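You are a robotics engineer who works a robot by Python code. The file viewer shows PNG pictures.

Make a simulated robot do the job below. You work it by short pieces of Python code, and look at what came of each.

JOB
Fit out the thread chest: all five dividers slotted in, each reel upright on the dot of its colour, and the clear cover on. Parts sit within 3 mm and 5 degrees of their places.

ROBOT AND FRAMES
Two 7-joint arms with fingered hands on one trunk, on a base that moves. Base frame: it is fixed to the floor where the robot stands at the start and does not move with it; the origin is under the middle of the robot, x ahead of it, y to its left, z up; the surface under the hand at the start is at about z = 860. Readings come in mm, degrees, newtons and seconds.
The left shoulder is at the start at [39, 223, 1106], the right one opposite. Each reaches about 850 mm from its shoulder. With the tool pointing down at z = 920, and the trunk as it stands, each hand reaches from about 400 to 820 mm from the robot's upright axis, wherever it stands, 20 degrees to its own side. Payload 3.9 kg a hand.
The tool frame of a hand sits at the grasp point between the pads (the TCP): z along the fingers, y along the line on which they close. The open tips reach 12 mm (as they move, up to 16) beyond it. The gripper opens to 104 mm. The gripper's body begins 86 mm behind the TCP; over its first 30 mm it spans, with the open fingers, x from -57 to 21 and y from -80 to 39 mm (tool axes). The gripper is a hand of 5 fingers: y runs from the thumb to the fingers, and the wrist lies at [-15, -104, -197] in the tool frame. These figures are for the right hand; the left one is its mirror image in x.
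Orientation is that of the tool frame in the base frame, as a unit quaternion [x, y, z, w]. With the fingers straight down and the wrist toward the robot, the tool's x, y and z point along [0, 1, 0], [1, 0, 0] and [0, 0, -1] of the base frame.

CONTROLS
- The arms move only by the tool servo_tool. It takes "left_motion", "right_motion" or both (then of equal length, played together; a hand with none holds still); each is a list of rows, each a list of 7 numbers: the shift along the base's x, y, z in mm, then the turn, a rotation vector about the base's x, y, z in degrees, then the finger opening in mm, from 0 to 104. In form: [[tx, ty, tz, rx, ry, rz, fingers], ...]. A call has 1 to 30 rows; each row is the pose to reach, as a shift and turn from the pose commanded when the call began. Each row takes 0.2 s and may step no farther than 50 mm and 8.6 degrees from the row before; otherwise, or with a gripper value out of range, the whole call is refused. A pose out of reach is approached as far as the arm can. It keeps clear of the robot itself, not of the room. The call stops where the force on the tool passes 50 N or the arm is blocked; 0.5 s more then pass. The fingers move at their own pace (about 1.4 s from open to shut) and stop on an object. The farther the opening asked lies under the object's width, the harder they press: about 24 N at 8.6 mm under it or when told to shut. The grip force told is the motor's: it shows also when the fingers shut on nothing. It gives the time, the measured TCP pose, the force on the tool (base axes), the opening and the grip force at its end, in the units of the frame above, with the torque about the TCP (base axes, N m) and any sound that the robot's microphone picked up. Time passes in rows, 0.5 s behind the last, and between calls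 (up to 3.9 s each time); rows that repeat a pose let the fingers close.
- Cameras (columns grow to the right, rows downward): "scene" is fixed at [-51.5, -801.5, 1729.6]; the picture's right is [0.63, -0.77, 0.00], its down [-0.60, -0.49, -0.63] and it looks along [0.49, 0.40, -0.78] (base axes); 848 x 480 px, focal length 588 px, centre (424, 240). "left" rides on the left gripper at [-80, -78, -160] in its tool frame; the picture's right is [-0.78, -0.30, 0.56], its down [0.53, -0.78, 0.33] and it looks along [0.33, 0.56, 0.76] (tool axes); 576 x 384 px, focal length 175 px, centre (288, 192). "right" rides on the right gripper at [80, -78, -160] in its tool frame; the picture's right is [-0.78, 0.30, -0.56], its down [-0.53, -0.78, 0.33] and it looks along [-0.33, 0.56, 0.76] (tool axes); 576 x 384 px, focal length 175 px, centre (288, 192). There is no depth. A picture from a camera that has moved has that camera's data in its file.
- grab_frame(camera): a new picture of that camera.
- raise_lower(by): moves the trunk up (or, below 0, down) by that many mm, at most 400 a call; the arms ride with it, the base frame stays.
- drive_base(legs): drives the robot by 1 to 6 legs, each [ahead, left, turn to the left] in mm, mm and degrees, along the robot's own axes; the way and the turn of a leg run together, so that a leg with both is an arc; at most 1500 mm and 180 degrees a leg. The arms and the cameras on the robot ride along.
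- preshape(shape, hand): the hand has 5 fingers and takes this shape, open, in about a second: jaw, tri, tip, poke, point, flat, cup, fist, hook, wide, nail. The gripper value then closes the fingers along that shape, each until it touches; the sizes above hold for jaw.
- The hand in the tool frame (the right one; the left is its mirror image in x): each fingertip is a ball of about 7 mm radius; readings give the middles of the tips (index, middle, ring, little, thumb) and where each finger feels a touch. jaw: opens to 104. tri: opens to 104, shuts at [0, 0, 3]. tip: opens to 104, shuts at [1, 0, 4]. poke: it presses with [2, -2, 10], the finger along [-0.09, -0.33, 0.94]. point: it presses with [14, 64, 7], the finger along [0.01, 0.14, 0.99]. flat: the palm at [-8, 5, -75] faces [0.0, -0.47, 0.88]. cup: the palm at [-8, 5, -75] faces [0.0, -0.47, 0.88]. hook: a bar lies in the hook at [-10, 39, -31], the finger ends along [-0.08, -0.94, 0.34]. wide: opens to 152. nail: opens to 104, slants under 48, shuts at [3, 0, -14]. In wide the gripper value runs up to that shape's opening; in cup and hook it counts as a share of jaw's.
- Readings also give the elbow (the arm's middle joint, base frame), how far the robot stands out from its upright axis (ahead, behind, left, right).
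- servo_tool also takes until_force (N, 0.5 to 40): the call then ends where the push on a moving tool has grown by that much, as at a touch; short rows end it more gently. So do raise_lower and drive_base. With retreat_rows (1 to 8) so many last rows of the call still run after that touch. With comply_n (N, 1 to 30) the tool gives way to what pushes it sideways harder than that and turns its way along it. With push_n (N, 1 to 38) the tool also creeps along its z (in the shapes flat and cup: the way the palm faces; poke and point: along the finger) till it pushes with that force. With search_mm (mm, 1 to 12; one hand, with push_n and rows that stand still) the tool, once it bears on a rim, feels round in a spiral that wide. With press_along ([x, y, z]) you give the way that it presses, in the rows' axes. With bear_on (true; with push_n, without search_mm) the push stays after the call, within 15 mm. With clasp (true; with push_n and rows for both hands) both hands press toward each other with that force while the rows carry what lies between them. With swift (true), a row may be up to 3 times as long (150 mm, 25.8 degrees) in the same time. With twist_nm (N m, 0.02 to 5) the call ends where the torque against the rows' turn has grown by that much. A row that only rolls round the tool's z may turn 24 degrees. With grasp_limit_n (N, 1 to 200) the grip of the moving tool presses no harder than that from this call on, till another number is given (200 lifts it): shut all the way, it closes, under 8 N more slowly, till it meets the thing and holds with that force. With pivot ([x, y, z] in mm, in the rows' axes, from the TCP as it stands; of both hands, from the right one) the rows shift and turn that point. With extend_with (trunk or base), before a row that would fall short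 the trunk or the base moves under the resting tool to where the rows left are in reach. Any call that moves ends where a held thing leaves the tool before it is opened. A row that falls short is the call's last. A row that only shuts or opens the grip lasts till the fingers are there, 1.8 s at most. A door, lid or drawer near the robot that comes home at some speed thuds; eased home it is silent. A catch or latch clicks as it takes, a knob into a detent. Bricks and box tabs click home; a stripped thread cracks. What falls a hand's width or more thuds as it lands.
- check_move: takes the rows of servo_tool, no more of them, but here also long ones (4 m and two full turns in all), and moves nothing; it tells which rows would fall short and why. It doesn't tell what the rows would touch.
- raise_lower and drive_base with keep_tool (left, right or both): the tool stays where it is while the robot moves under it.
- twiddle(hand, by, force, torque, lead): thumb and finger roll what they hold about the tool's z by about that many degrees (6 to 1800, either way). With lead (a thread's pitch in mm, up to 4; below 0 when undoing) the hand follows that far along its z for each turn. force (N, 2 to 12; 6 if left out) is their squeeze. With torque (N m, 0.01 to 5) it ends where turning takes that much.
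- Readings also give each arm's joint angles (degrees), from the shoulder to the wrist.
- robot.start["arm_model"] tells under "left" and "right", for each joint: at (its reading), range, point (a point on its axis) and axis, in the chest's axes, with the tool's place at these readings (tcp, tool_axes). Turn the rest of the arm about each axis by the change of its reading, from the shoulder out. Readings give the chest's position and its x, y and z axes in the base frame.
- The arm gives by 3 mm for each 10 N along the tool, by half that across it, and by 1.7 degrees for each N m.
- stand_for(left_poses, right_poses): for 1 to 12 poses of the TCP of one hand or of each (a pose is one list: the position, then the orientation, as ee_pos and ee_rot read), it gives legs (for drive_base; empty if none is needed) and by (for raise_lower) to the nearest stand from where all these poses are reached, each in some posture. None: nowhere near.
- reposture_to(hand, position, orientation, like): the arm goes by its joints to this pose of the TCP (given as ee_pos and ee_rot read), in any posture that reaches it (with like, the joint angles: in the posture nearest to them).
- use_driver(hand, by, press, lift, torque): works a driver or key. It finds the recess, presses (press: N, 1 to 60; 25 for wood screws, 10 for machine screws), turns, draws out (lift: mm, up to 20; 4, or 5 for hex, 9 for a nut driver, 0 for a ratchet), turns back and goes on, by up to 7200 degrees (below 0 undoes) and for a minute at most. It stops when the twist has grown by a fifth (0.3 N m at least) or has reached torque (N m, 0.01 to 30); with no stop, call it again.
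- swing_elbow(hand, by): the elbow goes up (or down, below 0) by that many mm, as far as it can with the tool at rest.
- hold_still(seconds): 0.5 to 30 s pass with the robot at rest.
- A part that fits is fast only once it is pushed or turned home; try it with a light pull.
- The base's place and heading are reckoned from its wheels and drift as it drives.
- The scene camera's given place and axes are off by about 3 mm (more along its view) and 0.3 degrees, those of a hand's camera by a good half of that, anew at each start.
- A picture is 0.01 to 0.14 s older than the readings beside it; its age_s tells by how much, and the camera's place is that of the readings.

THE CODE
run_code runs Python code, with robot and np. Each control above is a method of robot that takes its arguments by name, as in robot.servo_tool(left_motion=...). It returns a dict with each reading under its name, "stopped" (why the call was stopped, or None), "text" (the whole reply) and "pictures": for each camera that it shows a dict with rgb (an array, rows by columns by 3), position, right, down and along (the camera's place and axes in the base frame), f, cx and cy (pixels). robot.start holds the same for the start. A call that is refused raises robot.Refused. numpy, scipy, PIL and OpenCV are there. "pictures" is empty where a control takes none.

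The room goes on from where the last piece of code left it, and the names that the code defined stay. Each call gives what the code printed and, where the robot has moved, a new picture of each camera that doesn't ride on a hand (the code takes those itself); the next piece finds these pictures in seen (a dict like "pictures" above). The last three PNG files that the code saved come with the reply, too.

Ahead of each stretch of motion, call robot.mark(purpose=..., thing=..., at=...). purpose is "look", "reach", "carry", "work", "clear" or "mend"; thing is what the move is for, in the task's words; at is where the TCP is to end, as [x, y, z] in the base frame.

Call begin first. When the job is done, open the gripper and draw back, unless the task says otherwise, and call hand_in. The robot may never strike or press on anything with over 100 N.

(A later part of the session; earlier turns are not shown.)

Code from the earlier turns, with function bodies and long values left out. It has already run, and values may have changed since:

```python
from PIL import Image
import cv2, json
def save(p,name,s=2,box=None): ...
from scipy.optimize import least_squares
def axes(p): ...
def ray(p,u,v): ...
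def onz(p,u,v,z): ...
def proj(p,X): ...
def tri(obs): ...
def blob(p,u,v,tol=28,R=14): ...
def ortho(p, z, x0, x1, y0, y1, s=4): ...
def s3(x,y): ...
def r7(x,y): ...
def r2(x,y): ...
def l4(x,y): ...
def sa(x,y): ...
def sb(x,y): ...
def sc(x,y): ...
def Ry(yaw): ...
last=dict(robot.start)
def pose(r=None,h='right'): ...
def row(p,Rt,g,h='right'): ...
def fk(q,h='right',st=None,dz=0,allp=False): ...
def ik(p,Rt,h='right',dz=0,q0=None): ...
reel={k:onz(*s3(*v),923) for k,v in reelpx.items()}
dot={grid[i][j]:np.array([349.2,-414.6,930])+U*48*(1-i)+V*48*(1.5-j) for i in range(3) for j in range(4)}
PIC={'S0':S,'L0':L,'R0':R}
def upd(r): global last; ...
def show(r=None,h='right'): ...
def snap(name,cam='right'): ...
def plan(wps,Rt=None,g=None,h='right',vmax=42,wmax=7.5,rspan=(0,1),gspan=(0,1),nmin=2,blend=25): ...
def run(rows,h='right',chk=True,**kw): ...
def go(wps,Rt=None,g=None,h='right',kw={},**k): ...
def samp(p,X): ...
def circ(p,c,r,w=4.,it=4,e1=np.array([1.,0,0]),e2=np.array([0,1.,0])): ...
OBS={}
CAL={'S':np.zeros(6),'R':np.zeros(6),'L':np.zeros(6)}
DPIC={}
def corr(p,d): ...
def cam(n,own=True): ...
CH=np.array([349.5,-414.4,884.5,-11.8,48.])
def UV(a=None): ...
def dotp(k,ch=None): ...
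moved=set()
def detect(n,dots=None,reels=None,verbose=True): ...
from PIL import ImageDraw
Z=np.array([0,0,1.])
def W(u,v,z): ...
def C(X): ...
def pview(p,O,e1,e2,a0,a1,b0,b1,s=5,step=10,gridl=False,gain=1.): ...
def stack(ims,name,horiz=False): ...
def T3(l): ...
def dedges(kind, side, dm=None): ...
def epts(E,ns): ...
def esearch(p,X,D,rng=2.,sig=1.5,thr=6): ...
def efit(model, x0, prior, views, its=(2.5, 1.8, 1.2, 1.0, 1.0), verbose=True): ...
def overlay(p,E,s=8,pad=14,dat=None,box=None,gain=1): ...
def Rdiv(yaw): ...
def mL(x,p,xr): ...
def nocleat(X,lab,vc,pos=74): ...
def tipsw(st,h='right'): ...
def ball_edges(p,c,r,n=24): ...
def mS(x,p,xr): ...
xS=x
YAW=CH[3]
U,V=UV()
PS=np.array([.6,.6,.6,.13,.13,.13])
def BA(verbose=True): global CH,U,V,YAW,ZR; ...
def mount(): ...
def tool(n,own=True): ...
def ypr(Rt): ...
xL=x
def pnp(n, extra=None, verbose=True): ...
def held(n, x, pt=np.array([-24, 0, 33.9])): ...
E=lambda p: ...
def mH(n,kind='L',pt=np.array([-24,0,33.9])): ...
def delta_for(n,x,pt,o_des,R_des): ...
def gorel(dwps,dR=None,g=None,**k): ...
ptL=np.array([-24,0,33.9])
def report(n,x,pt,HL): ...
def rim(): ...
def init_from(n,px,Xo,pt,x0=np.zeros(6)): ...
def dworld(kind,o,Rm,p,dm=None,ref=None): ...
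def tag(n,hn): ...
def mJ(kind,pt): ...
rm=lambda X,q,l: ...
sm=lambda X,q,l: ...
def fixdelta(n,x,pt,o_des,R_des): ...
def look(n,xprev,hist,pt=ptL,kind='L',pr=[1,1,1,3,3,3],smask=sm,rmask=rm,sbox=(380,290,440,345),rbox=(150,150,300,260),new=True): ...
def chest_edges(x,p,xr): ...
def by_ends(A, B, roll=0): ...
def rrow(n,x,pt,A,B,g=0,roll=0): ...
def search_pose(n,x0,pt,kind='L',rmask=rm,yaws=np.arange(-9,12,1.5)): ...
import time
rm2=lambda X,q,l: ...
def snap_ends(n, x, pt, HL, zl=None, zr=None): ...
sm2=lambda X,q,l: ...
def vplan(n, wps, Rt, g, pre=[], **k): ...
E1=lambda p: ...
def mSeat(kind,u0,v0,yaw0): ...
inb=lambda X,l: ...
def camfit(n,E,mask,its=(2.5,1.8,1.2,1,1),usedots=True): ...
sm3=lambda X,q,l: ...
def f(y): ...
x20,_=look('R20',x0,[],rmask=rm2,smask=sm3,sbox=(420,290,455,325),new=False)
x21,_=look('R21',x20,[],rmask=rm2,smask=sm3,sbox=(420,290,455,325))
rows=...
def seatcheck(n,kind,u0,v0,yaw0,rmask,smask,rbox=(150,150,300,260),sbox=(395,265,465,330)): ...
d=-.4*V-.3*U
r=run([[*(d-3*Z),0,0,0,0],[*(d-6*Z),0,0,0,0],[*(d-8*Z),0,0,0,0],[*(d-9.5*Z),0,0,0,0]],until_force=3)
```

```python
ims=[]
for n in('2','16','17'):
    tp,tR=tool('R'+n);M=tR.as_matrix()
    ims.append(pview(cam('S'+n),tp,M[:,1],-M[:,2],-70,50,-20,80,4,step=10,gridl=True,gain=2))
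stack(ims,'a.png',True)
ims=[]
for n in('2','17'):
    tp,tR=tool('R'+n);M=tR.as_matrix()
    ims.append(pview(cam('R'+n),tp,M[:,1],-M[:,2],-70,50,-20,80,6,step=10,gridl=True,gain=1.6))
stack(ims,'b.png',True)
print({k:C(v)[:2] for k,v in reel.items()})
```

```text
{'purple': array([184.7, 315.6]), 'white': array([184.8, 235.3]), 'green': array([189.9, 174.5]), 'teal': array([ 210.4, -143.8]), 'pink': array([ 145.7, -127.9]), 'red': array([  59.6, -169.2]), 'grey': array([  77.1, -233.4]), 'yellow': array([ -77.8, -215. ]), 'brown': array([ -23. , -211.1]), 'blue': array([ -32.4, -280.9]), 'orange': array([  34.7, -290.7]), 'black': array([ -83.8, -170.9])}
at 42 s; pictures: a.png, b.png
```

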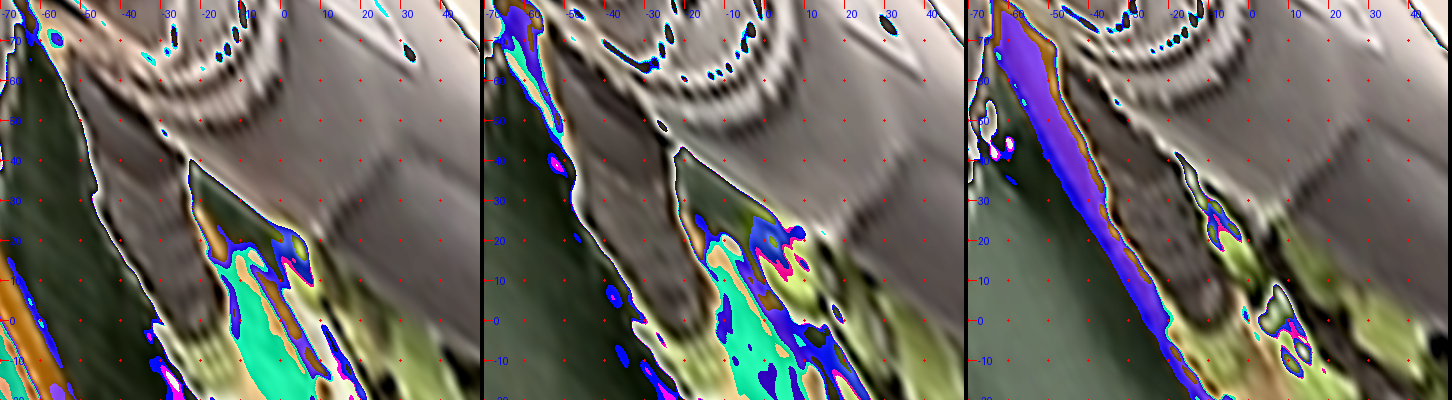

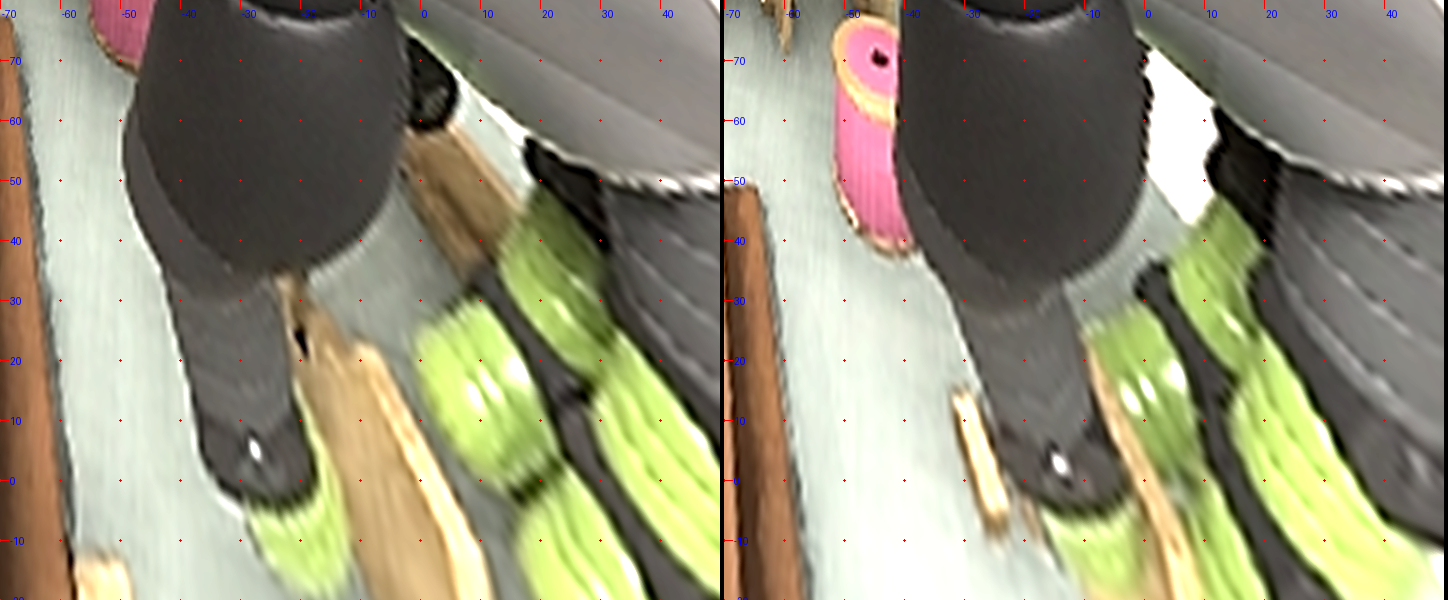

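```python
p=cam('S0')
def mS(x,p,xr):
    E=[]
    for i in(0,3,6):E+=dworld('S',W(x[i],x[i+1],xL[6]),Rdiv(x[i+2]),p)
    return E
xS,sd_,dat=efit(mS,xS[:9],[3,3,1]*3,[(p,lambda X,q,l:nocleat(X,l,-250,52)&(np.hypot(q[:,0]-529,q[:,1]-358)>14))])
with np.printoptions(precision=2):print(xS)
robot.mark(purpose='clear',thing='second long divider',at=W(26,-22,56).round().tolist())
run([[0,0,0,0,0,0,14],[0,0,1,0,0,0,24],[0,0,8,0,0,0,24],[0,0,24,0,0,0,24]]);snap('R24');snap('S24','scene');pnp('R24')
g3=W(xS[3]+2.3,xS[4]+.4,22.3)
robot.mark(purpose='reach',thing='first short divider',at=g3.round().tolist())
r=run(vplan('R24',[W(45,-50,76),g3+[0,0,52],g3],Ry(YAW),22,vmax=44,rspan=(0,.6),blend=22))
snap('R25');snap('S25','scene');pnp('R25')
ES=lambda i:(lambda p:dworld('S',W(xS[3*i],xS[3*i+1],xL[6]),Rdiv(xS[3*i+2]),p))
camfit('R25',lambda p:ES(0)(p)+ES(1)(p)+ES(2)(p),lambda X,q,l:(q[:,0]<272)&nocleat(X,l,-250,52))
p=cam('R25');tp,tR=tool('R25');tw_=tp+tR.apply(np.array(last['right_fingertips']));print(C(tw_))
overlay(p,ES(0)(p)+ES(1)(p)+ES(2)(p)+sum([ball_edges(p,tw_[i],7) for i in(0,1,4)],[]),6,box=(150,130,350,320)).save('c.png')
for u0,nm in((-24,'near'),(24,'far')):
    x,sd_,dat=efit(mSeat('L',u0,0,0),np.zeros(6),[1,1,.4,2,.05,.02],[(cam('S25'),lambda X,q,l:inb(X,l)&(q[:,0]<440)&(q[:,1]<320))],its=(1.5,1.2,1,1))
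    with np.printoptions(precision=2):print(nm,x,sd_)
    x,sd_,dat=efit(mSeat('L',u0,0,0),np.zeros(6),[1,1,.4,2,.05,.02],[(cam('R24'),lambda X,q,l:inb(X,l)&(q[:,0]<268))],its=(1.5,1.2,1,1))
    with np.printoptions(precision=2):print(nm,x,sd_)
```

```text
n [429] medres px [0.01]
[ 119.78 -250.08    0.03  169.77 -250.13   -0.    219.72 -249.46    0.02]
t=44.2 stop=None p=[ 371.7 -441.7  941.4] yaw=-12.92 tilt=(3.08,3.48) F=[-0.1, 0.6, 0.6] T=[0.01, 0.01, -0.01] w=21.6 gf=0.0 q=[41.9, 115.5, -44.6, 128.6, 75.7, -40.5, 49.9]
   | right joints allow a turn about the tool's z of: [60.0, -140.0]
R24 ['dorange', 'dyellow', 'dteal', 'dblue', 'dpurple', 'dblack', 'dgrey', 'dwhite', 'rwhite', 'rgreen']
d [-0.16 -0.96  0.29  0.05  0.07  0.01] rms 0.101 tool [ 25.67 -22.73  55.88] [-1.06, 2.4, 4.07]
t=47.3 stop=None p=[ 466.8 -693.8  908. ] yaw=-11.52 tilt=(-0.23,0.10) F=[-0.7, 0.3, 0.5] T=[-0.04, -0.02, 0.0] w=20.3 gf=0.0 q=[42.2, 78.3, -19.2, 61.2, 81.5, -64.7, -14.4]
   | right joints allow a turn about the tool's z of: [120.0, -30.0]
R25 ['rteal', 'rpink', 'rred', 'rgrey']
d [-0.02 -0.86 -1.47 -0.06  0.01  0.03] rms 0.063 tool [ 171.79 -248.72   22.09] [0.24, -0.1, -0.0]
d [ 0.11 -0.58 -1.57 -0.01 -0.    0.08] n 285 tool [ 171.69 -248.77   22.12] [0.24, -0.06, 0.06]
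[[ 189.3 -240.1   18.1]
 [ 189.8 -257.    17.8]
 [ 165.2 -274.8   77.8]
 [ 164.4 -284.3   83.9]
 [ 152.1 -248.8   18.9]]
n [108] medres px [0.07]
near [-0.05  0.57 -0.03 -0.58  0.   -0.  ] [0.13 0.26 0.08 0.26 0.05 0.02]
n [163] medres px [0.1]
near [-0.25  0.91  0.   -0.11  0.   -0.  ] [0.07 0.22 0.04 0.12 0.05 0.02]
n [139] medres px [0.08]
far [-0.25  0.58 -0.03 -0.57  0.   -0.  ] [0.11 0.27 0.06 0.24 0.05 0.02]
n [123] medres px [0.1]
far [-0.36  1.15 -0.01 -0.2  -0.    0.  ] [0.11 0.29 0.08 0.18 0.05 0.02]
at 47 s; pictures: scene, c.png
```

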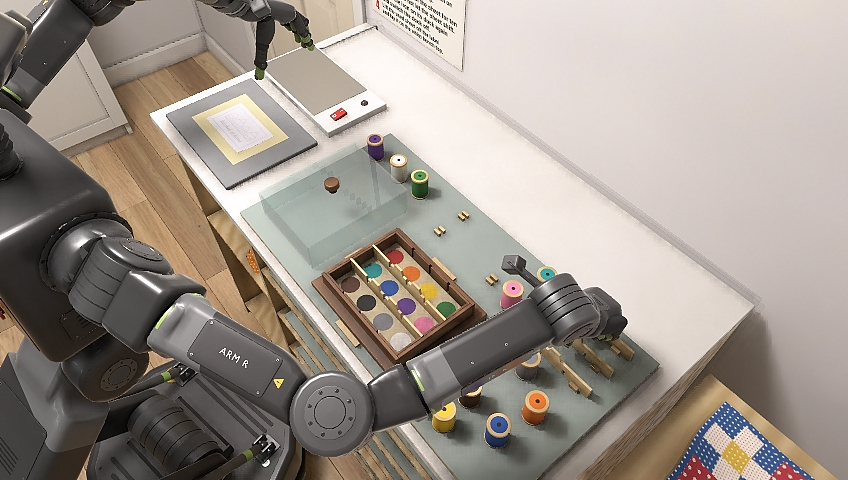

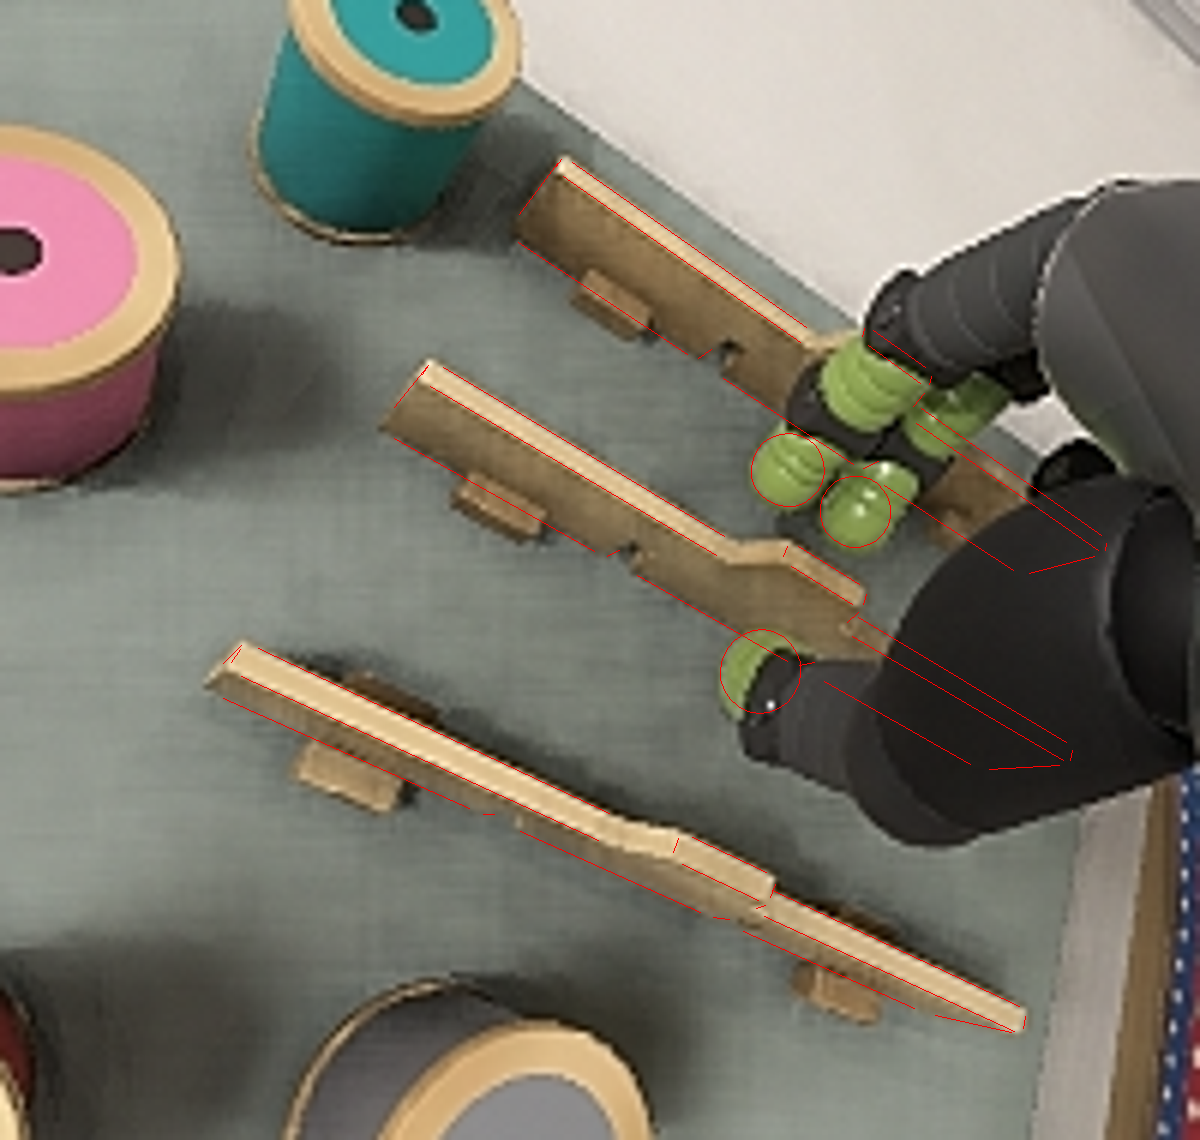

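```python
d=.3*U-1.2*V
r=run([[*d,0,0,-.2,11],[*d,0,0,-.2,0],[*d,0,0,-.2,0],[*d,0,0,-.2,0]],grasp_limit_n=8);print(r['right_fingertips'])
robot.mark(purpose='carry',thing='first short divider',at=W(0,2,34).round().tolist())
r=run([[0,0,4,0,0,0,0],[0,0,15,0,0,0,0],[0,0,35,0,0,0,0],[*(-2*U+2*V+55*Z),0,0,0,0],[*(-8*U+10*V+66*Z),0,0,0,0]]);print(r['right_fingertips'])
ptS=np.array([0,0,34.3])
rmS=lambda X,q,l:(q[:,0]<272)
x26,_=look('R26',np.array([-.4,-2.3,.3,0,0,0]),[],pt=ptS,kind='S',pr=[1,1,1,3,3,3],rmask=rmS,smask=lambda X,q,l:(C(X)[:,1]<-258)&(l!='tf'),sbox=(540,290,630,380),rbox=(180,160,310,270))
```

```text
t=49.4 stop=None p=[ 467.  -695.6  907. ] yaw=-11.52 tilt=(-0.23,0.10) F=[0.3, -0.5, 0.5] T=[0.0, -0.03, -0.01] w=1.5 gf=8.3 q=[42.7, 78.0, -19.3, 60.8, 81.3, -65.0, -14.7]
   | right_mean force: [0.05, 0.04, 0.18]
   | right_touch: [[8.7, 1.5, 4.2], [-8.3, 1.1, 4.3], -, -, [0.3, -2.9, 2.0]]
   | right joints allow a turn about the tool's z of: [120.0, -30.0]
[[8.8, 6.0, 3.8], [-8.0, 6.3, 3.2], [-24.8, -6.9, -63.2], [-35.9, -7.1, -68.9], [0.1, -9.5, 2.2]]
t=51.1 stop=None p=[ 461.  -685.1  975.5] yaw=-11.52 tilt=(-0.23,0.10) F=[-0.5, -0.8, -1.6] T=[-0.02, 0.06, 0.0] w=1.5 gf=8.3 q=[52.8, 78.8, -18.9, 63.5, 76.8, -75.4, -12.1]
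   | right_touch: [[9.1, 0.9, 4.0], [-8.1, 0.9, 3.0], -, -, [-0.7, -3.2, 2.3]]
   | right joints allow a turn about the tool's z of: [130.0, -40.0]
[[8.8, 6.0, 3.8], [-8.0, 6.3, 3.2], [-25.8, -4.8, -65.1], [-37.4, -5.2, -70.1], [0.8, -7.9, 2.1]]
R26 ['rteal', 'rpink', 'rred', 'rgrey', 'rorange']
d [-0.71  0.04  0.31 -0.03 -0.01  0.05] rms 0.044 tool [ 164.45 -242.08   89.73] [0.21, -0.14, 0.05]
n [120, 53] medres px [0.09, 0.08]
own [ 0.07 -2.67 -0.82  2.19  1.59 -0.35] [0.26 0.43 0.78 0.28 0.78 0.39]
bottom ends [ 159.68 -166.09   58.46] [ 161.08 -316.02   54.14] top mid [ 161.52 -241.85   84.26]
at 51 s; pictures: scene, a.png, b.png
```

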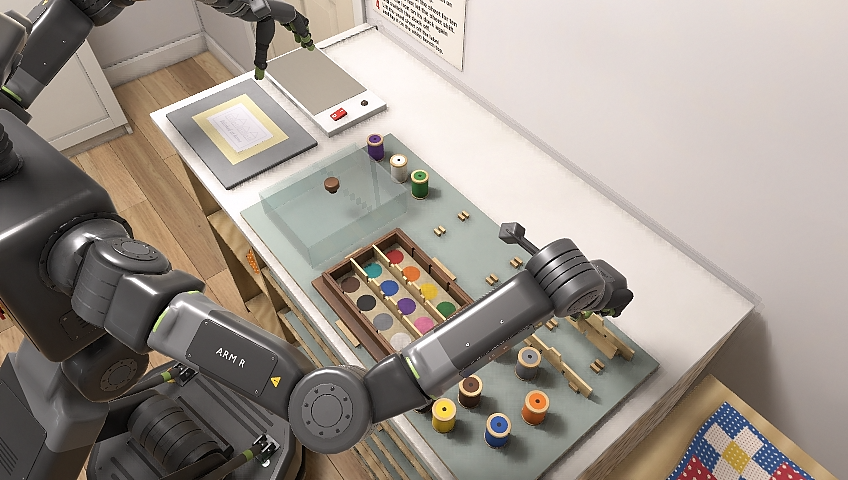

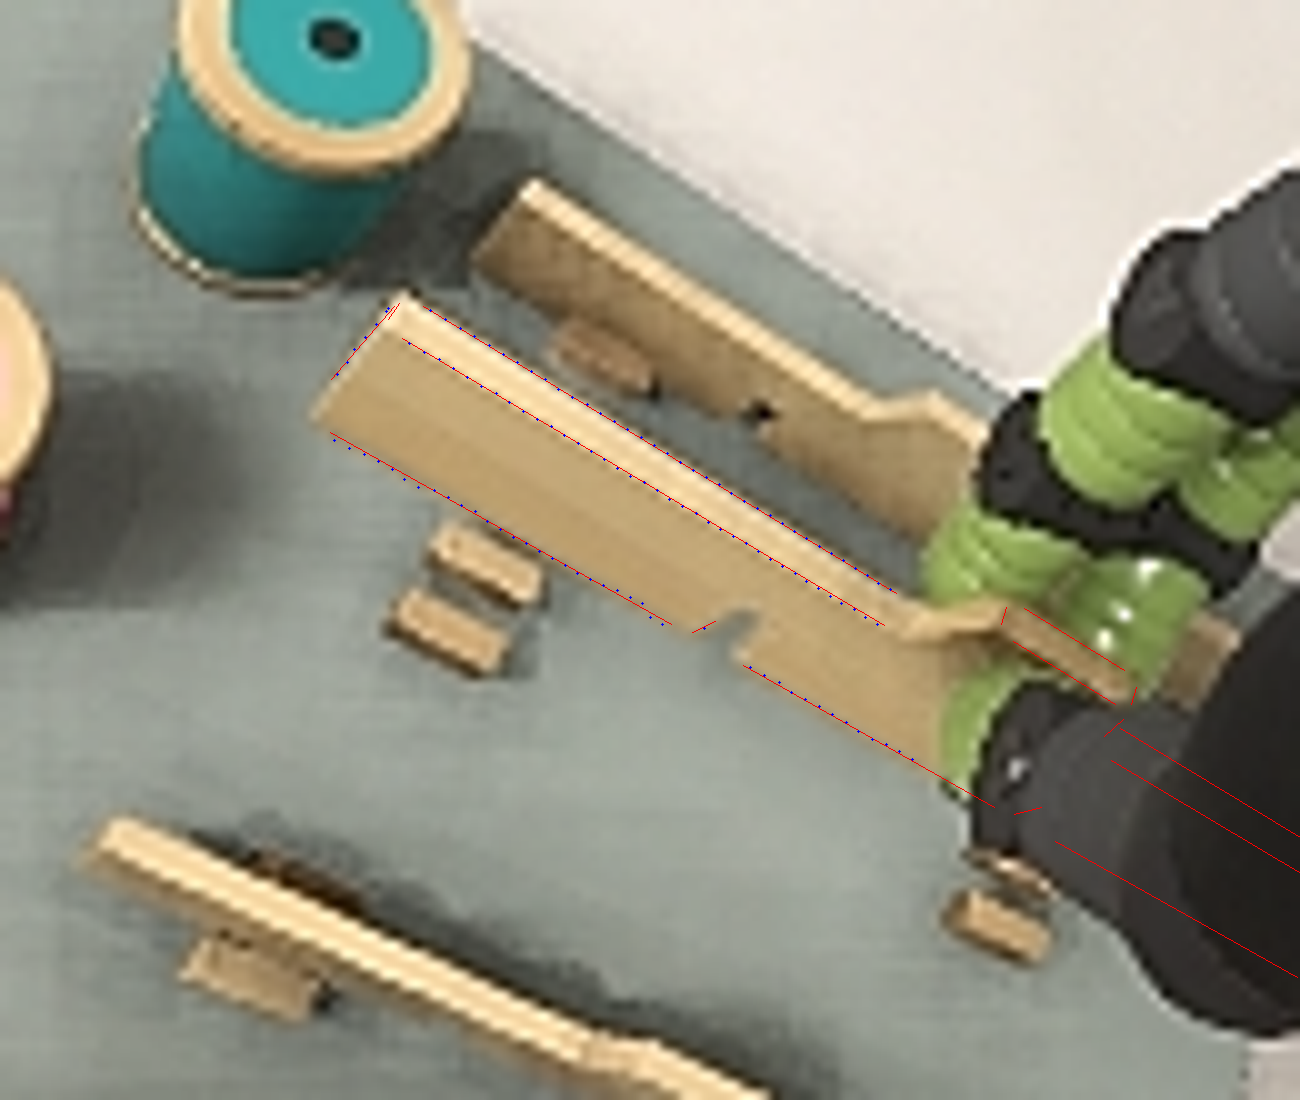

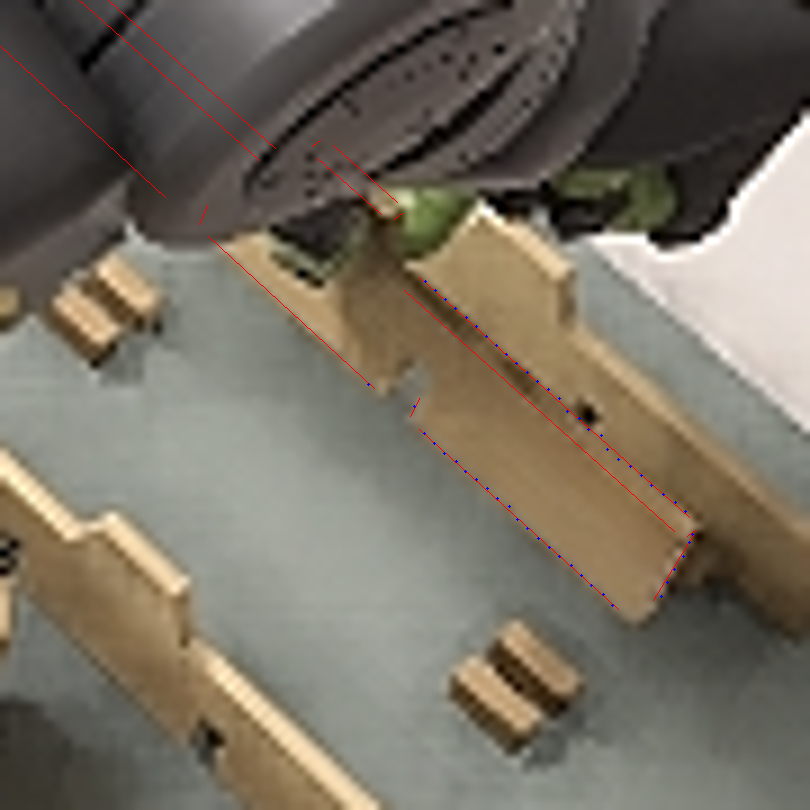

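```python
xs=x26.copy();xs[4]=.9;xs[5]=-.05
d,dR=delta_for('R26',xs,ptS,*by_ends((-75,.3,34),(75,.3,35)))
print(d,np.degrees(dR.as_rotvec()))
r=gorel([d*[1,1,0]+[0,0,-2],d],dR,vmax=36,rspan=(0,.9),blend=14);print(r['right_fingertips'])
inS=lambda X,l:~((np.abs(C(X)[:,0])>70)&(C(X)[:,2]<29))
rmS2=lambda X,q,l:(q[:,0]<272)&inS(X,l)
x27,_=look('R27',xs,[],pt=ptS,kind='S',pr=[.5,.5,.5,3,1.5,3],rmask=rmS2,smask=None,sbox=(340,240,480,370),rbox=(180,160,310,270))
save(PIC['R27'],'c.png',2.3)
```

```text
[-110.5  273.8  -21.6] [ 0.2 -3.  89.7]
t=54.9 stop=None p=[ 348.1 -411.2  951.9] yaw=78.08 tilt=(1.91,1.76) F=[0.6, -0.2, -0.1] T=[0.04, 0.02, -0.02] w=1.5 gf=8.1 q=[43.7, 97.3, -35.4, 103.5, 132.8, -76.8, -73.3]
   | right_touch: [[8.8, 1.4, 3.7], [-8.4, 0.9, 3.6], -, -, [0.7, -3.1, 2.8]]
   | right joints allow a turn about the tool's z of: [80.0, -50.0]
[[8.8, 6.0, 3.8], [-8.0, 6.3, 3.2], [-25.8, -4.8, -65.1], [-37.4, -5.2, -70.1], [0.8, -7.9, 2.1]]
n [119] medres px [0.06]
own [ 0.41 -2.49 -1.1   3.72  0.07  0.54] [0.33 0.29 0.59 0.26 0.93 0.45]
bottom ends [-75.64  -0.53  31.21] [74.31 -2.24 34.84] top mid [-1.33 -0.59 61.01]
at 55 s; pictures: scene, a.png, b.png, c.png
```

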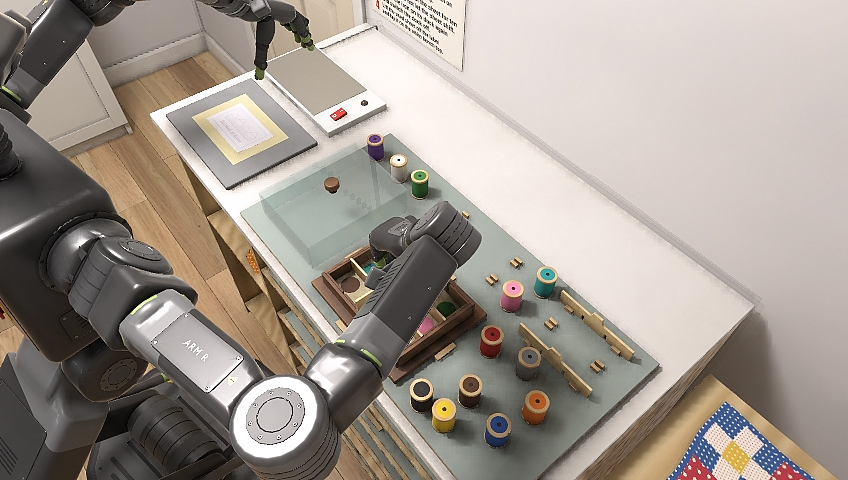

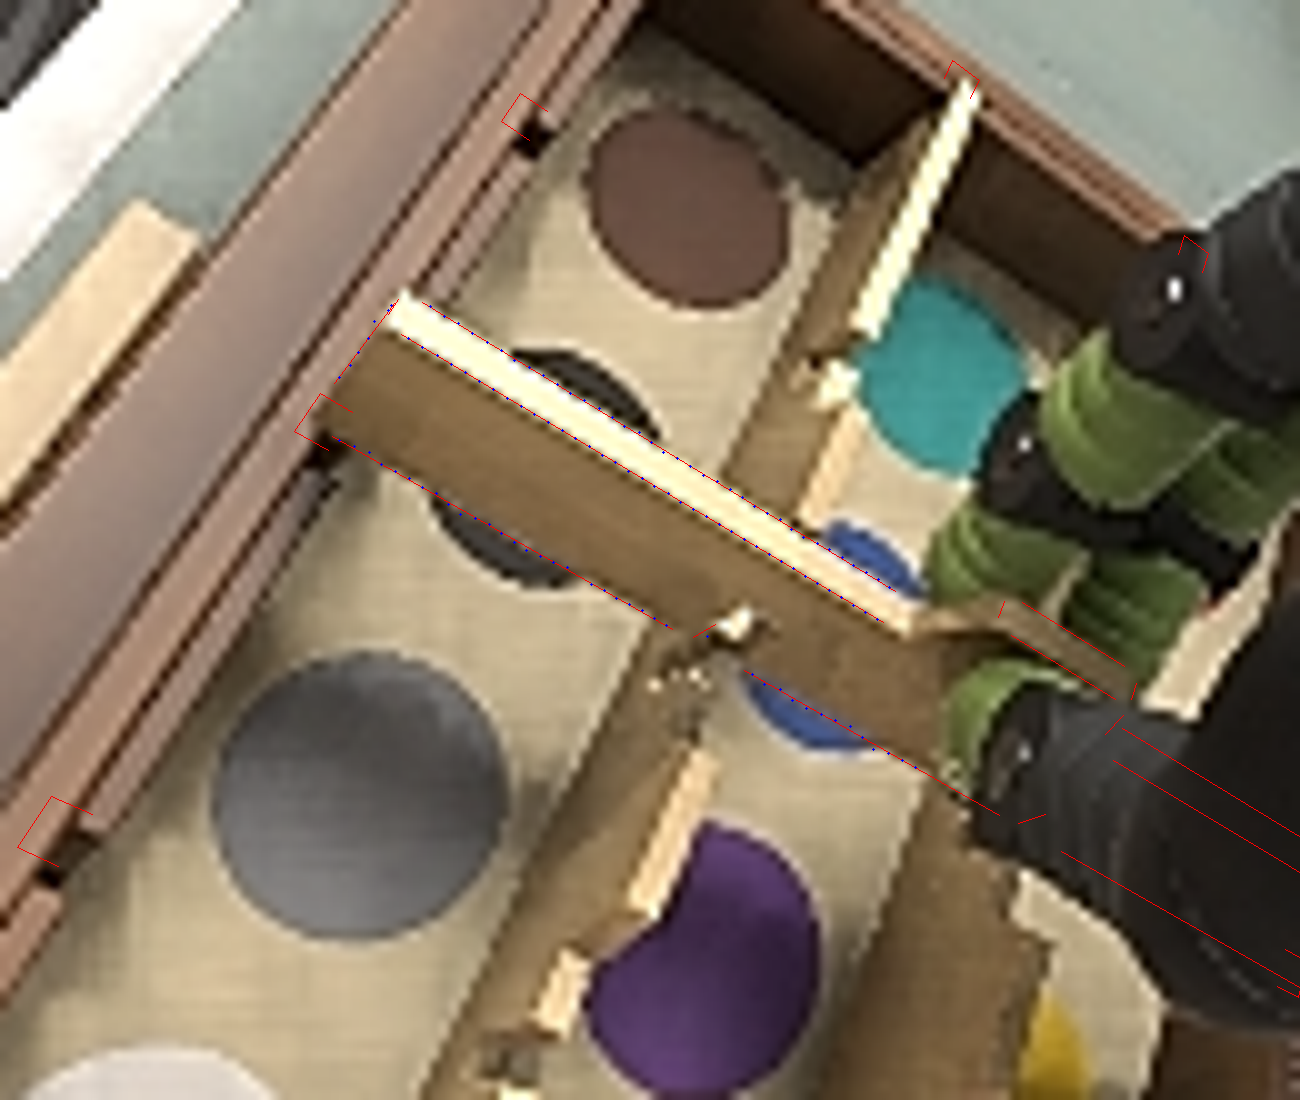

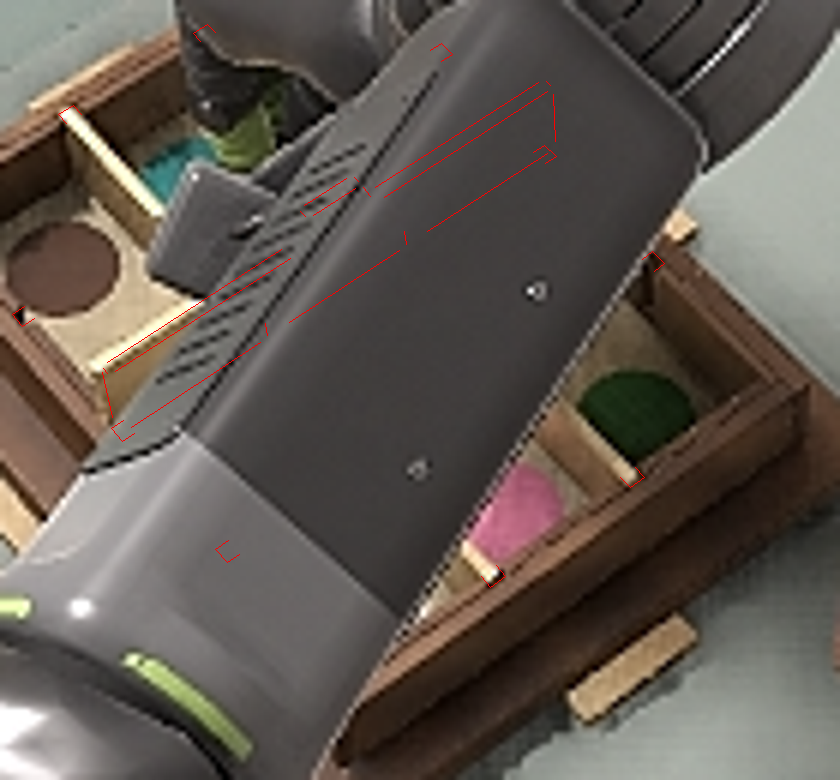

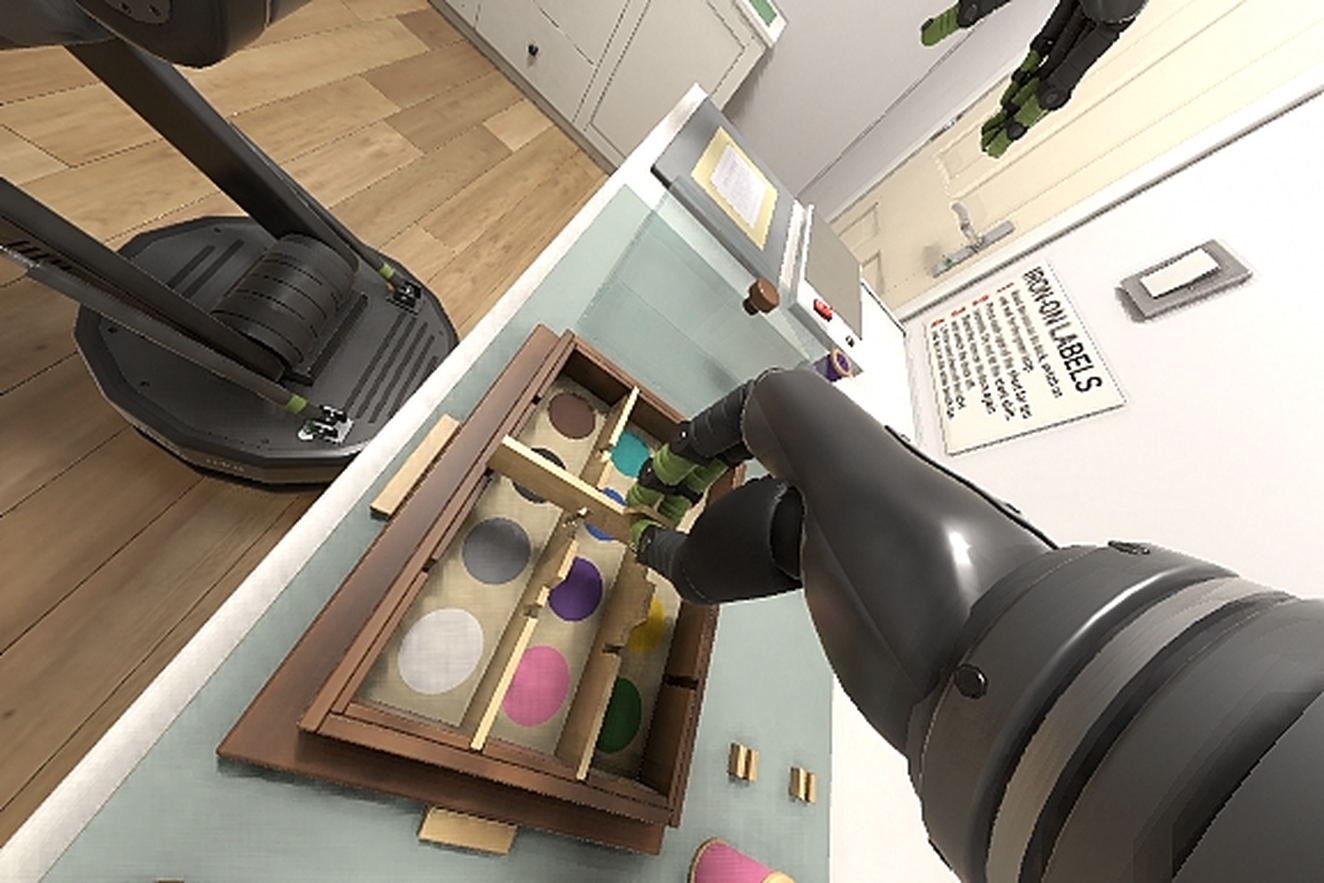

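```python
def detect(n,dots=None,reels=None,verbose=True,gate=None):
    p=cam(n);out=[];gate=gate or (3 if n in DPIC or n[0]=='S' else 7)
    for k in ([k for k in dot if k not in placed] if dots is None else dots):
        try:o=circ(p,dotp(k),16.9,3.5 if gate<=3 else 6,it=4 if gate<=3 else 6)
        except Exception:o=None
        if o is not None and o[2]>=45 and abs(o[1]-16.9)<.4 and o[3]<.3 and np.linalg.norm(o[0]-dotp(k))<gate:
            OBS[(n,'d'+k)]=(*proj(p,o[0]),.08 if o[2]>66 else .2);out.append('d'+k)
    for k in ([k for k in reel if k not in moved] if reels is None else reels):
        try:o=circ(p,reel[k],12.4,3.5)
        except Exception:o=None
        if o is not None and o[2]>=45 and abs(o[1]-12.35)<.45 and o[3]<.4 and np.linalg.norm(o[0]-reel[k])<7:
            OBS[(n,'r'+k)]=(*proj(p,o[0]),.1 if o[2]>66 else .2);out.append('r'+k)
    if verbose:print(n,out)
placed=set()
pnp('R27');pnp('R27')
old=(dict(CAL),CH.copy(),dict(DPIC))
t0=time.time();BA(verbose=False);print(time.time()-t0)
DPIC['L4']=DPIC['L17']=DPIC['L0']
with np.printoptions(precision=2):
    for n in DPIC:print(n,DPIC[n])
```

```text
R27 ['dwhite']
d [-0.91 -1.75  0.11  0.19 -0.11  0.16] rms 0.102 tool [-3.3   3.7  66.17] [89.96, 1.24, 2.25]
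R27 ['dwhite']
d [-0.91 -1.75  0.11  0.19 -0.11  0.16] rms 0.102 tool [-3.3   3.7  66.17] [89.96, 1.24, 2.25]
cal {'S': array([ 1.41, -0.09, -0.52,  0.08,  0.1 ,  0.22]), 'R': array([-0.08, -2.13,  2.4 , -0.07,  0.13,  0.02]), 'L': array([ 0.24,  0.56, -1.42, -0.04,  0.05, -0.  ])} 
CH [ 352.2  -415.27  884.88  -11.94   48.  ] ZR 922.74
32.49713945388794
L0 [ 0.03  0.07 -0.08 -0.02  0.03 -0.  ]
R0 [ 0.    0.22  0.02  0.02 -0.05 -0.13]
R1 [-0.08  0.71  0.07 -0.12 -0.03 -0.02]
R2 [ 0.21 -0.48  0.9   0.08  0.02  0.11]
R3 [-0.62 -1.04 -0.91 -0.06 -0.11  0.05]
R4 [ 0.11  0.38  0.93 -0.05  0.07  0.01]
L4 [ 0.03  0.07 -0.08 -0.02  0.03 -0.  ]
R5 [-0.25 -0.02 -0.05  0.02 -0.05 -0.02]
R6 [ 0.09  0.45 -0.62  0.01 -0.03 -0.04]
R7 [-0.88 -0.17 -0.52 -0.02 -0.14  0.02]
R8 [ 0.2  -0.18  0.23 -0.01 -0.05 -0.01]
R9 [ 0.18 -0.14 -0.3   0.02  0.03  0.08]
R10 [ 0.33  0.44  0.12  0.02  0.03 -0.  ]
R11 [-0.13  0.15 -0.42 -0.08 -0.02  0.05]
R12 [ 0.46  0.14 -0.3   0.04  0.02 -0.07]
R13 [ 0.84  0.22 -0.08  0.08  0.07 -0.03]
R14 [-0.02  0.31  0.2  -0.01 -0.07 -0.05]
R15 [-0.31 -0.91  0.73  0.01 -0.05  0.04]
R16 [ 0.94 -0.46  0.07  0.07  0.11 -0.12]
L17 [ 0.03  0.07 -0.08 -0.02  0.03 -0.  ]
R17 [-0.38 -0.14 -0.84  0.05  0.06 -0.07]
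R18 [ 0.01 -0.36  0.28  0.06  0.07  0.06]
R19 [-0.09  0.12  0.28 -0.05  0.07 -0.02]
R20 [ 0.41  0.    0.14  0.04  0.08 -0.06]
R21 [-0.58  0.4   0.68 -0.06 -0.03  0.02]
R22 [ 0.39  0.02 -0.16 -0.04  0.08  0.01]
R23 [ 0.32  0.52 -0.31 -0.07  0.02  0.08]
R24 [-0.3  -0.73  0.57  0.05  0.05 -0.  ]
R25 [ 0.1  -0.45 -1.2  -0.07 -0.03  0.03]
R26 [-0.69  0.38  0.52 -0.04 -0.03  0.03]
R27 [-0.27 -0.29  0.    0.04 -0.04  0.04]
at 55 s; pictures: none, as the robot has not moved
```

```python
from matplotlib.path import Path as MPath
HANDP=MPath([(264,195),(283,178),(300,166),(330,153),(357,153),(472,228),(580,250),(580,390),(395,390),(385,330),(345,278),(298,282),(283,262),(264,248)])
HANDW=MPath([(268,190),(283,168),(300,160),(330,153),(357,153),(472,228),(580,250),(580,390),(395,390),(385,330),(345,290),(298,296),(275,285),(256,265),(256,238),(290,232),(268,215)])
def box_hit(c,X,o,Rm,lo,hi,m=.7):
    a=(c-o)@Rm;b=(X-o)@Rm;d=b-a;L_=np.linalg.norm(d,axis=1)
    with np.errstate(divide='ignore',invalid='ignore'):
        t0=(np.array(lo)-m-a)/d;t1=(np.array(hi)+m-a)/d
    tn_=np.minimum(t0,t1).max(1);tf=np.maximum(t0,t1).min(1)
    return (tn_<tf)&(tn_<1-(2.5*m+.3)/L_)&(tf>0)
def divboxes(kind,o,Rm):
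    HL=99 if kind=='L' else 75
    return [(o,Rm,[-HL,-2,0],[HL,2,28])]+[(o,Rm,[k-12,-2,28],[k+12,2,40]) for k in([-24,24] if kind=='L' else[0])]
SEAT=[('L',-24.1,.9,0),('L',23.7,.9,0)]
def statboxes():
    Rc=np.c_[U,V,Z];o=CH[:3]
    B=[(o,Rc,[72,-106,-3],[82,106,27.4]),(o,Rc,[-82,-106,-3],[-72,106,27.4]),(o,Rc,[-82,96,-3],[82,106,27.4]),(o,Rc,[-82,-106,-3],[82,-96,27.4])]
    for k,u,v,y in SEAT:B+=divboxes(k,W(u,v,-.6),Rdiv(y))
    return B
def cyl_hit(c,X,top,r=18.5,h=50):
    out=np.zeros(len(X),bool)
    for z in np.linspace(0,h,12):
        t=(top[2]-z-c[2])/(X[:,2]-c[2]);Pp=c+(X-c)*t[:,None]
        out|=(t<.995)&(t>0)&(np.hypot(*(Pp-top)[:,:2].T)<r)
    return out
def visible(p,X,boxes,cyls=(),hand=HANDP):
    c=np.array(p['position']);ok=((X-c)@np.array(p['along']))>20
    for b in boxes:ok&=~box_hit(c,X,*b)
    for t in cyls:ok&=~cyl_hit(c,X,t)
    if hand is not None:ok&=~hand.contains_points(proj(p,X))
    return ok
def ring(c,r,n=40):
    an=np.linspace(0,2*np.pi,n,endpoint=False);return c+r*np.c_[np.cos(an),np.sin(an),0*an],np.c_[-np.sin(an),np.cos(an),0*an]
PLACED={}
def loc(n,boxes=(),cyls=(),hand=HANDP,its=(3.5,2.5,1.8,1.2,1,1),verbose=True,extra=None,show_=None,skip=()):
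    d=DPIC.get(n,np.zeros(6)).copy()
    parts=[ring(dotp(k),16.9) for k in dot if k not in PLACED]
    parts+=[ring(reel[k],12.35,30) for k in reel if k not in moved and k not in skip and k not in('yellow','pink','white')]
    parts+=[ring(c,12.35,30) for k,c in PLACED.items() if k not in skip and k not in('yellow','pink','white')]
    if extra:parts+=extra
    X=np.concatenate([a for a,b in parts]);D=np.concatenate([b for a,b in parts])
    B=statboxes()+list(boxes);CY=list(cyls)+list(PLACED.values())+[reel[k] for k in reel if k not in moved]
    p=corr(PIC[n],CAL[n[0]]+d);v=visible(p,X,B,CY,hand);X=X[v];D=D[v]
    for rg in its:
        p=corr(PIC[n],CAL[n[0]]+d);q,nn,ok=esearch(p,X,D,rg,rg*.8,thr=7)
        f=lambda d:np.r_[((proj(corr(PIC[n],CAL[n[0]]+d),X)-q)*nn).sum(1)[ok]/.25,d/PS]
        s=least_squares(f,d,loss='cauchy',f_scale=1.2 if rg<2 else 3);d=s.x
    DPIC[n]=d;res=s.fun[:-6]*.25
    LOCD[n]=(X[ok],q[ok],nn[ok],res)
    if verbose:
        with np.printoptions(precision=2):print(n,'d',d,'n',ok.sum(),'med',np.median(np.abs(res)).round(3),'tool',C(tool(n)[0]),ypr(tool(n)[1]))
    if show_:
        im=Image.fromarray(np.asarray(PIC[n]['rgb']).astype(np.uint8)).crop(show_);s_=int(1300/im.width);im=im.resize((im.width*s_,im.height*s_),Image.BICUBIC);dr=ImageDraw.Draw(im)
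        for (x,y),e in zip((proj(cam(n),X[ok])-show_[:2])*s_,res):dr.ellipse([x-2,y-2,x+2,y+2],fill=(0,255,0) if abs(e)<.3 else(255,0,0))
        im.save('c.png')
LOCD={}
loc('R27',divboxes('S',*held('R27',x27,ptS)),show_=(130,140,340,384))
def pnp(n,*a,**k): pass
x27,_=look('R27',x27,[],pt=ptS,kind='S',pr=[.5,.5,.5,3,1.5,3],rmask=rmS2,smask=lambda X,q,l:(C(X)[:,0]<-52)&(l!='bot')&(q[:,0]+q[:,1]*1.05<372+292*1.05),sbox=(340,270,400,330),rbox=(180,160,310,270),new=False)
```

```text
Traceback (most recent call last):
  File "code51", line 2, in <module>
    from matplotlib.path import Path as MPath
ModuleNotFoundError: No module named 'matplotlib'
at 55 s; pictures: none, as the robot has not moved
```

```python
class MPath:
    def __init__(s,pts):
        s.m=np.zeros((400,600),np.uint8);cv2.fillPoly(s.m,[np.array(pts,np.int32)],1)
    def contains_points(s,q):
        q=np.nan_to_num(q);return s.m[np.clip(q[:,1],0,399).astype(int),np.clip(q[:,0],0,599).astype(int)]>0
HANDP=MPath([(264,195),(283,178),(300,166),(330,153),(357,153),(472,228),(580,250),(580,390),(395,390),(385,330),(345,278),(298,282),(283,262),(264,248)])
HANDW=MPath([(268,190),(283,168),(300,160),(330,153),(357,153),(472,228),(580,250),(580,390),(395,390),(385,330),(345,290),(298,296),(275,285),(256,265),(256,238),(290,232),(268,215)])
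def box_hit(c,X,o,Rm,lo,hi,m=.7):
    a=(c-o)@Rm;b=(X-o)@Rm;d=b-a;L_=np.linalg.norm(d,axis=1)
    with np.errstate(divide='ignore',invalid='ignore'):
        t0=(np.array(lo)-m-a)/d;t1=(np.array(hi)+m-a)/d
    tn_=np.minimum(t0,t1).max(1);tf=np.maximum(t0,t1).min(1)
    return (tn_<tf)&(tn_<1-(2.5*m+.3)/L_)&(tf>0)
def divboxes(kind,o,Rm):
    HL=99 if kind=='L' else 75
    return [(o,Rm,[-HL,-2,0],[HL,2,28])]+[(o,Rm,[k-12,-2,28],[k+12,2,40]) for k in([-24,24] if kind=='L' else[0])]
SEAT=[('L',-24.1,.9,0),('L',23.7,.9,0)]
def statboxes():
    Rc=np.c_[U,V,Z];o=CH[:3]
    B=[(o,Rc,[72,-106,-3],[82,106,27.4]),(o,Rc,[-82,-106,-3],[-72,106,27.4]),(o,Rc,[-82,96,-3],[82,106,27.4]),(o,Rc,[-82,-106,-3],[82,-96,27.4])]
    for k,u,v,y in SEAT:B+=divboxes(k,W(u,v,-.6),Rdiv(y))
    return B
def cyl_hit(c,X,top,r=18.5,h=50):
    out=np.zeros(len(X),bool)
    for z in np.linspace(0,h,12):
        t=(top[2]-z-c[2])/(X[:,2]-c[2]);Pp=c+(X-c)*t[:,None]
        out|=(t<.995)&(t>0)&(np.hypot(*(Pp-top)[:,:2].T)<r)
    return out
def visible(p,X,boxes,cyls=(),hand=HANDP):
    c=np.array(p['position']);ok=((X-c)@np.array(p['along']))>20
    for b in boxes:ok&=~box_hit(c,X,*b)
    for t in cyls:ok&=~cyl_hit(c,X,t)
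    if hand is not None:ok&=~hand.contains_points(proj(p,X))
    return ok
def ring(c,r,n=40):
    an=np.linspace(0,2*np.pi,n,endpoint=False);return c+r*np.c_[np.cos(an),np.sin(an),0*an],np.c_[-np.sin(an),np.cos(an),0*an]
PLACED={}
def loc(n,boxes=(),cyls=(),hand=HANDP,its=(3.5,2.5,1.8,1.2,1,1),verbose=True,extra=None,show_=None,skip=()):
    d=DPIC.get(n,np.zeros(6)).copy()
    parts=[ring(dotp(k),16.9) for k in dot if k not in PLACED]
    parts+=[ring(reel[k],12.35,30) for k in reel if k not in moved and k not in skip and k not in('yellow','pink','white')]
    parts+=[ring(c,12.35,30) for k,c in PLACED.items() if k not in skip and k not in('yellow','pink','white')]
    if extra:parts+=extra
    X=np.concatenate([a for a,b in parts]);D=np.concatenate([b for a,b in parts])
    B=statboxes()+list(boxes);CY=list(cyls)+list(PLACED.values())+[reel[k] for k in reel if k not in moved]
    p=corr(PIC[n],CAL[n[0]]+d);v=visible(p,X,B,CY,hand);X=X[v];D=D[v]
    for rg in its:
        p=corr(PIC[n],CAL[n[0]]+d);q,nn,ok=esearch(p,X,D,rg,rg*.8,thr=7)
        f=lambda d:np.r_[((proj(corr(PIC[n],CAL[n[0]]+d),X)-q)*nn).sum(1)[ok]/.25,d/PS]
        s=least_squares(f,d,loss='cauchy',f_scale=1.2 if rg<2 else 3);d=s.x
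    DPIC[n]=d;res=s.fun[:-6]*.25
    LOCD[n]=(X[ok],q[ok],nn[ok],res)
    if verbose:
        with np.printoptions(precision=2):print(n,'d',d,'n',ok.sum(),'med',np.median(np.abs(res)).round(3),'tool',C(tool(n)[0]),ypr(tool(n)[1]))
    if show_:
        im=Image.fromarray(np.asarray(PIC[n]['rgb']).astype(np.uint8)).crop(show_);s_=int(1300/max(im.size));im=im.resize((im.width*s_,im.height*s_),Image.BICUBIC);dr=ImageDraw.Draw(im)
        for (x,y),e in zip((proj(cam(n),X[ok])-show_[:2])*s_,res):dr.ellipse([x-2,y-2,x+2,y+2],fill=(0,255,0) if abs(e)<.3 else(255,0,0))
        im.save('c.png')
LOCD={}
loc('R27',divboxes('S',*held('R27',x27,ptS)),show_=(130,140,340,384))
pnp_old=pnp
def pnp(n,*a,**k): pass
x27,_=look('R27',x27,[],pt=ptS,kind='S',pr=[.5,.5,.5,3,1.5,3],rmask=rmS2,smask=lambda X,q,l:(C(X)[:,0]<-52)&(l!='bot')&(q[:,0]+q[:,1]*1.05<372+292*1.05),sbox=(340,270,400,330),rbox=(180,160,310,270),new=False)
```

```text
R27 d [-0.27 -0.43 -0.64  0.09  0.02  0.01] n 262 med 0.096 tool [-3.49  2.01 67.45] [90.01, 1.45, 2.19]
n [121, 25] medres px [0.08, 0.2]
own [ 0.95 -2.45 -4.45  3.21 -0.12  0.72] [0.23 0.37 0.79 0.26 0.65 0.33]
bottom ends [-78.6   -0.2   35.46] [71.33 -2.22 39.54] top mid [-4.39 -0.71 65.48]
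at 55 s; pictures: c.png, a.png, b.png
```

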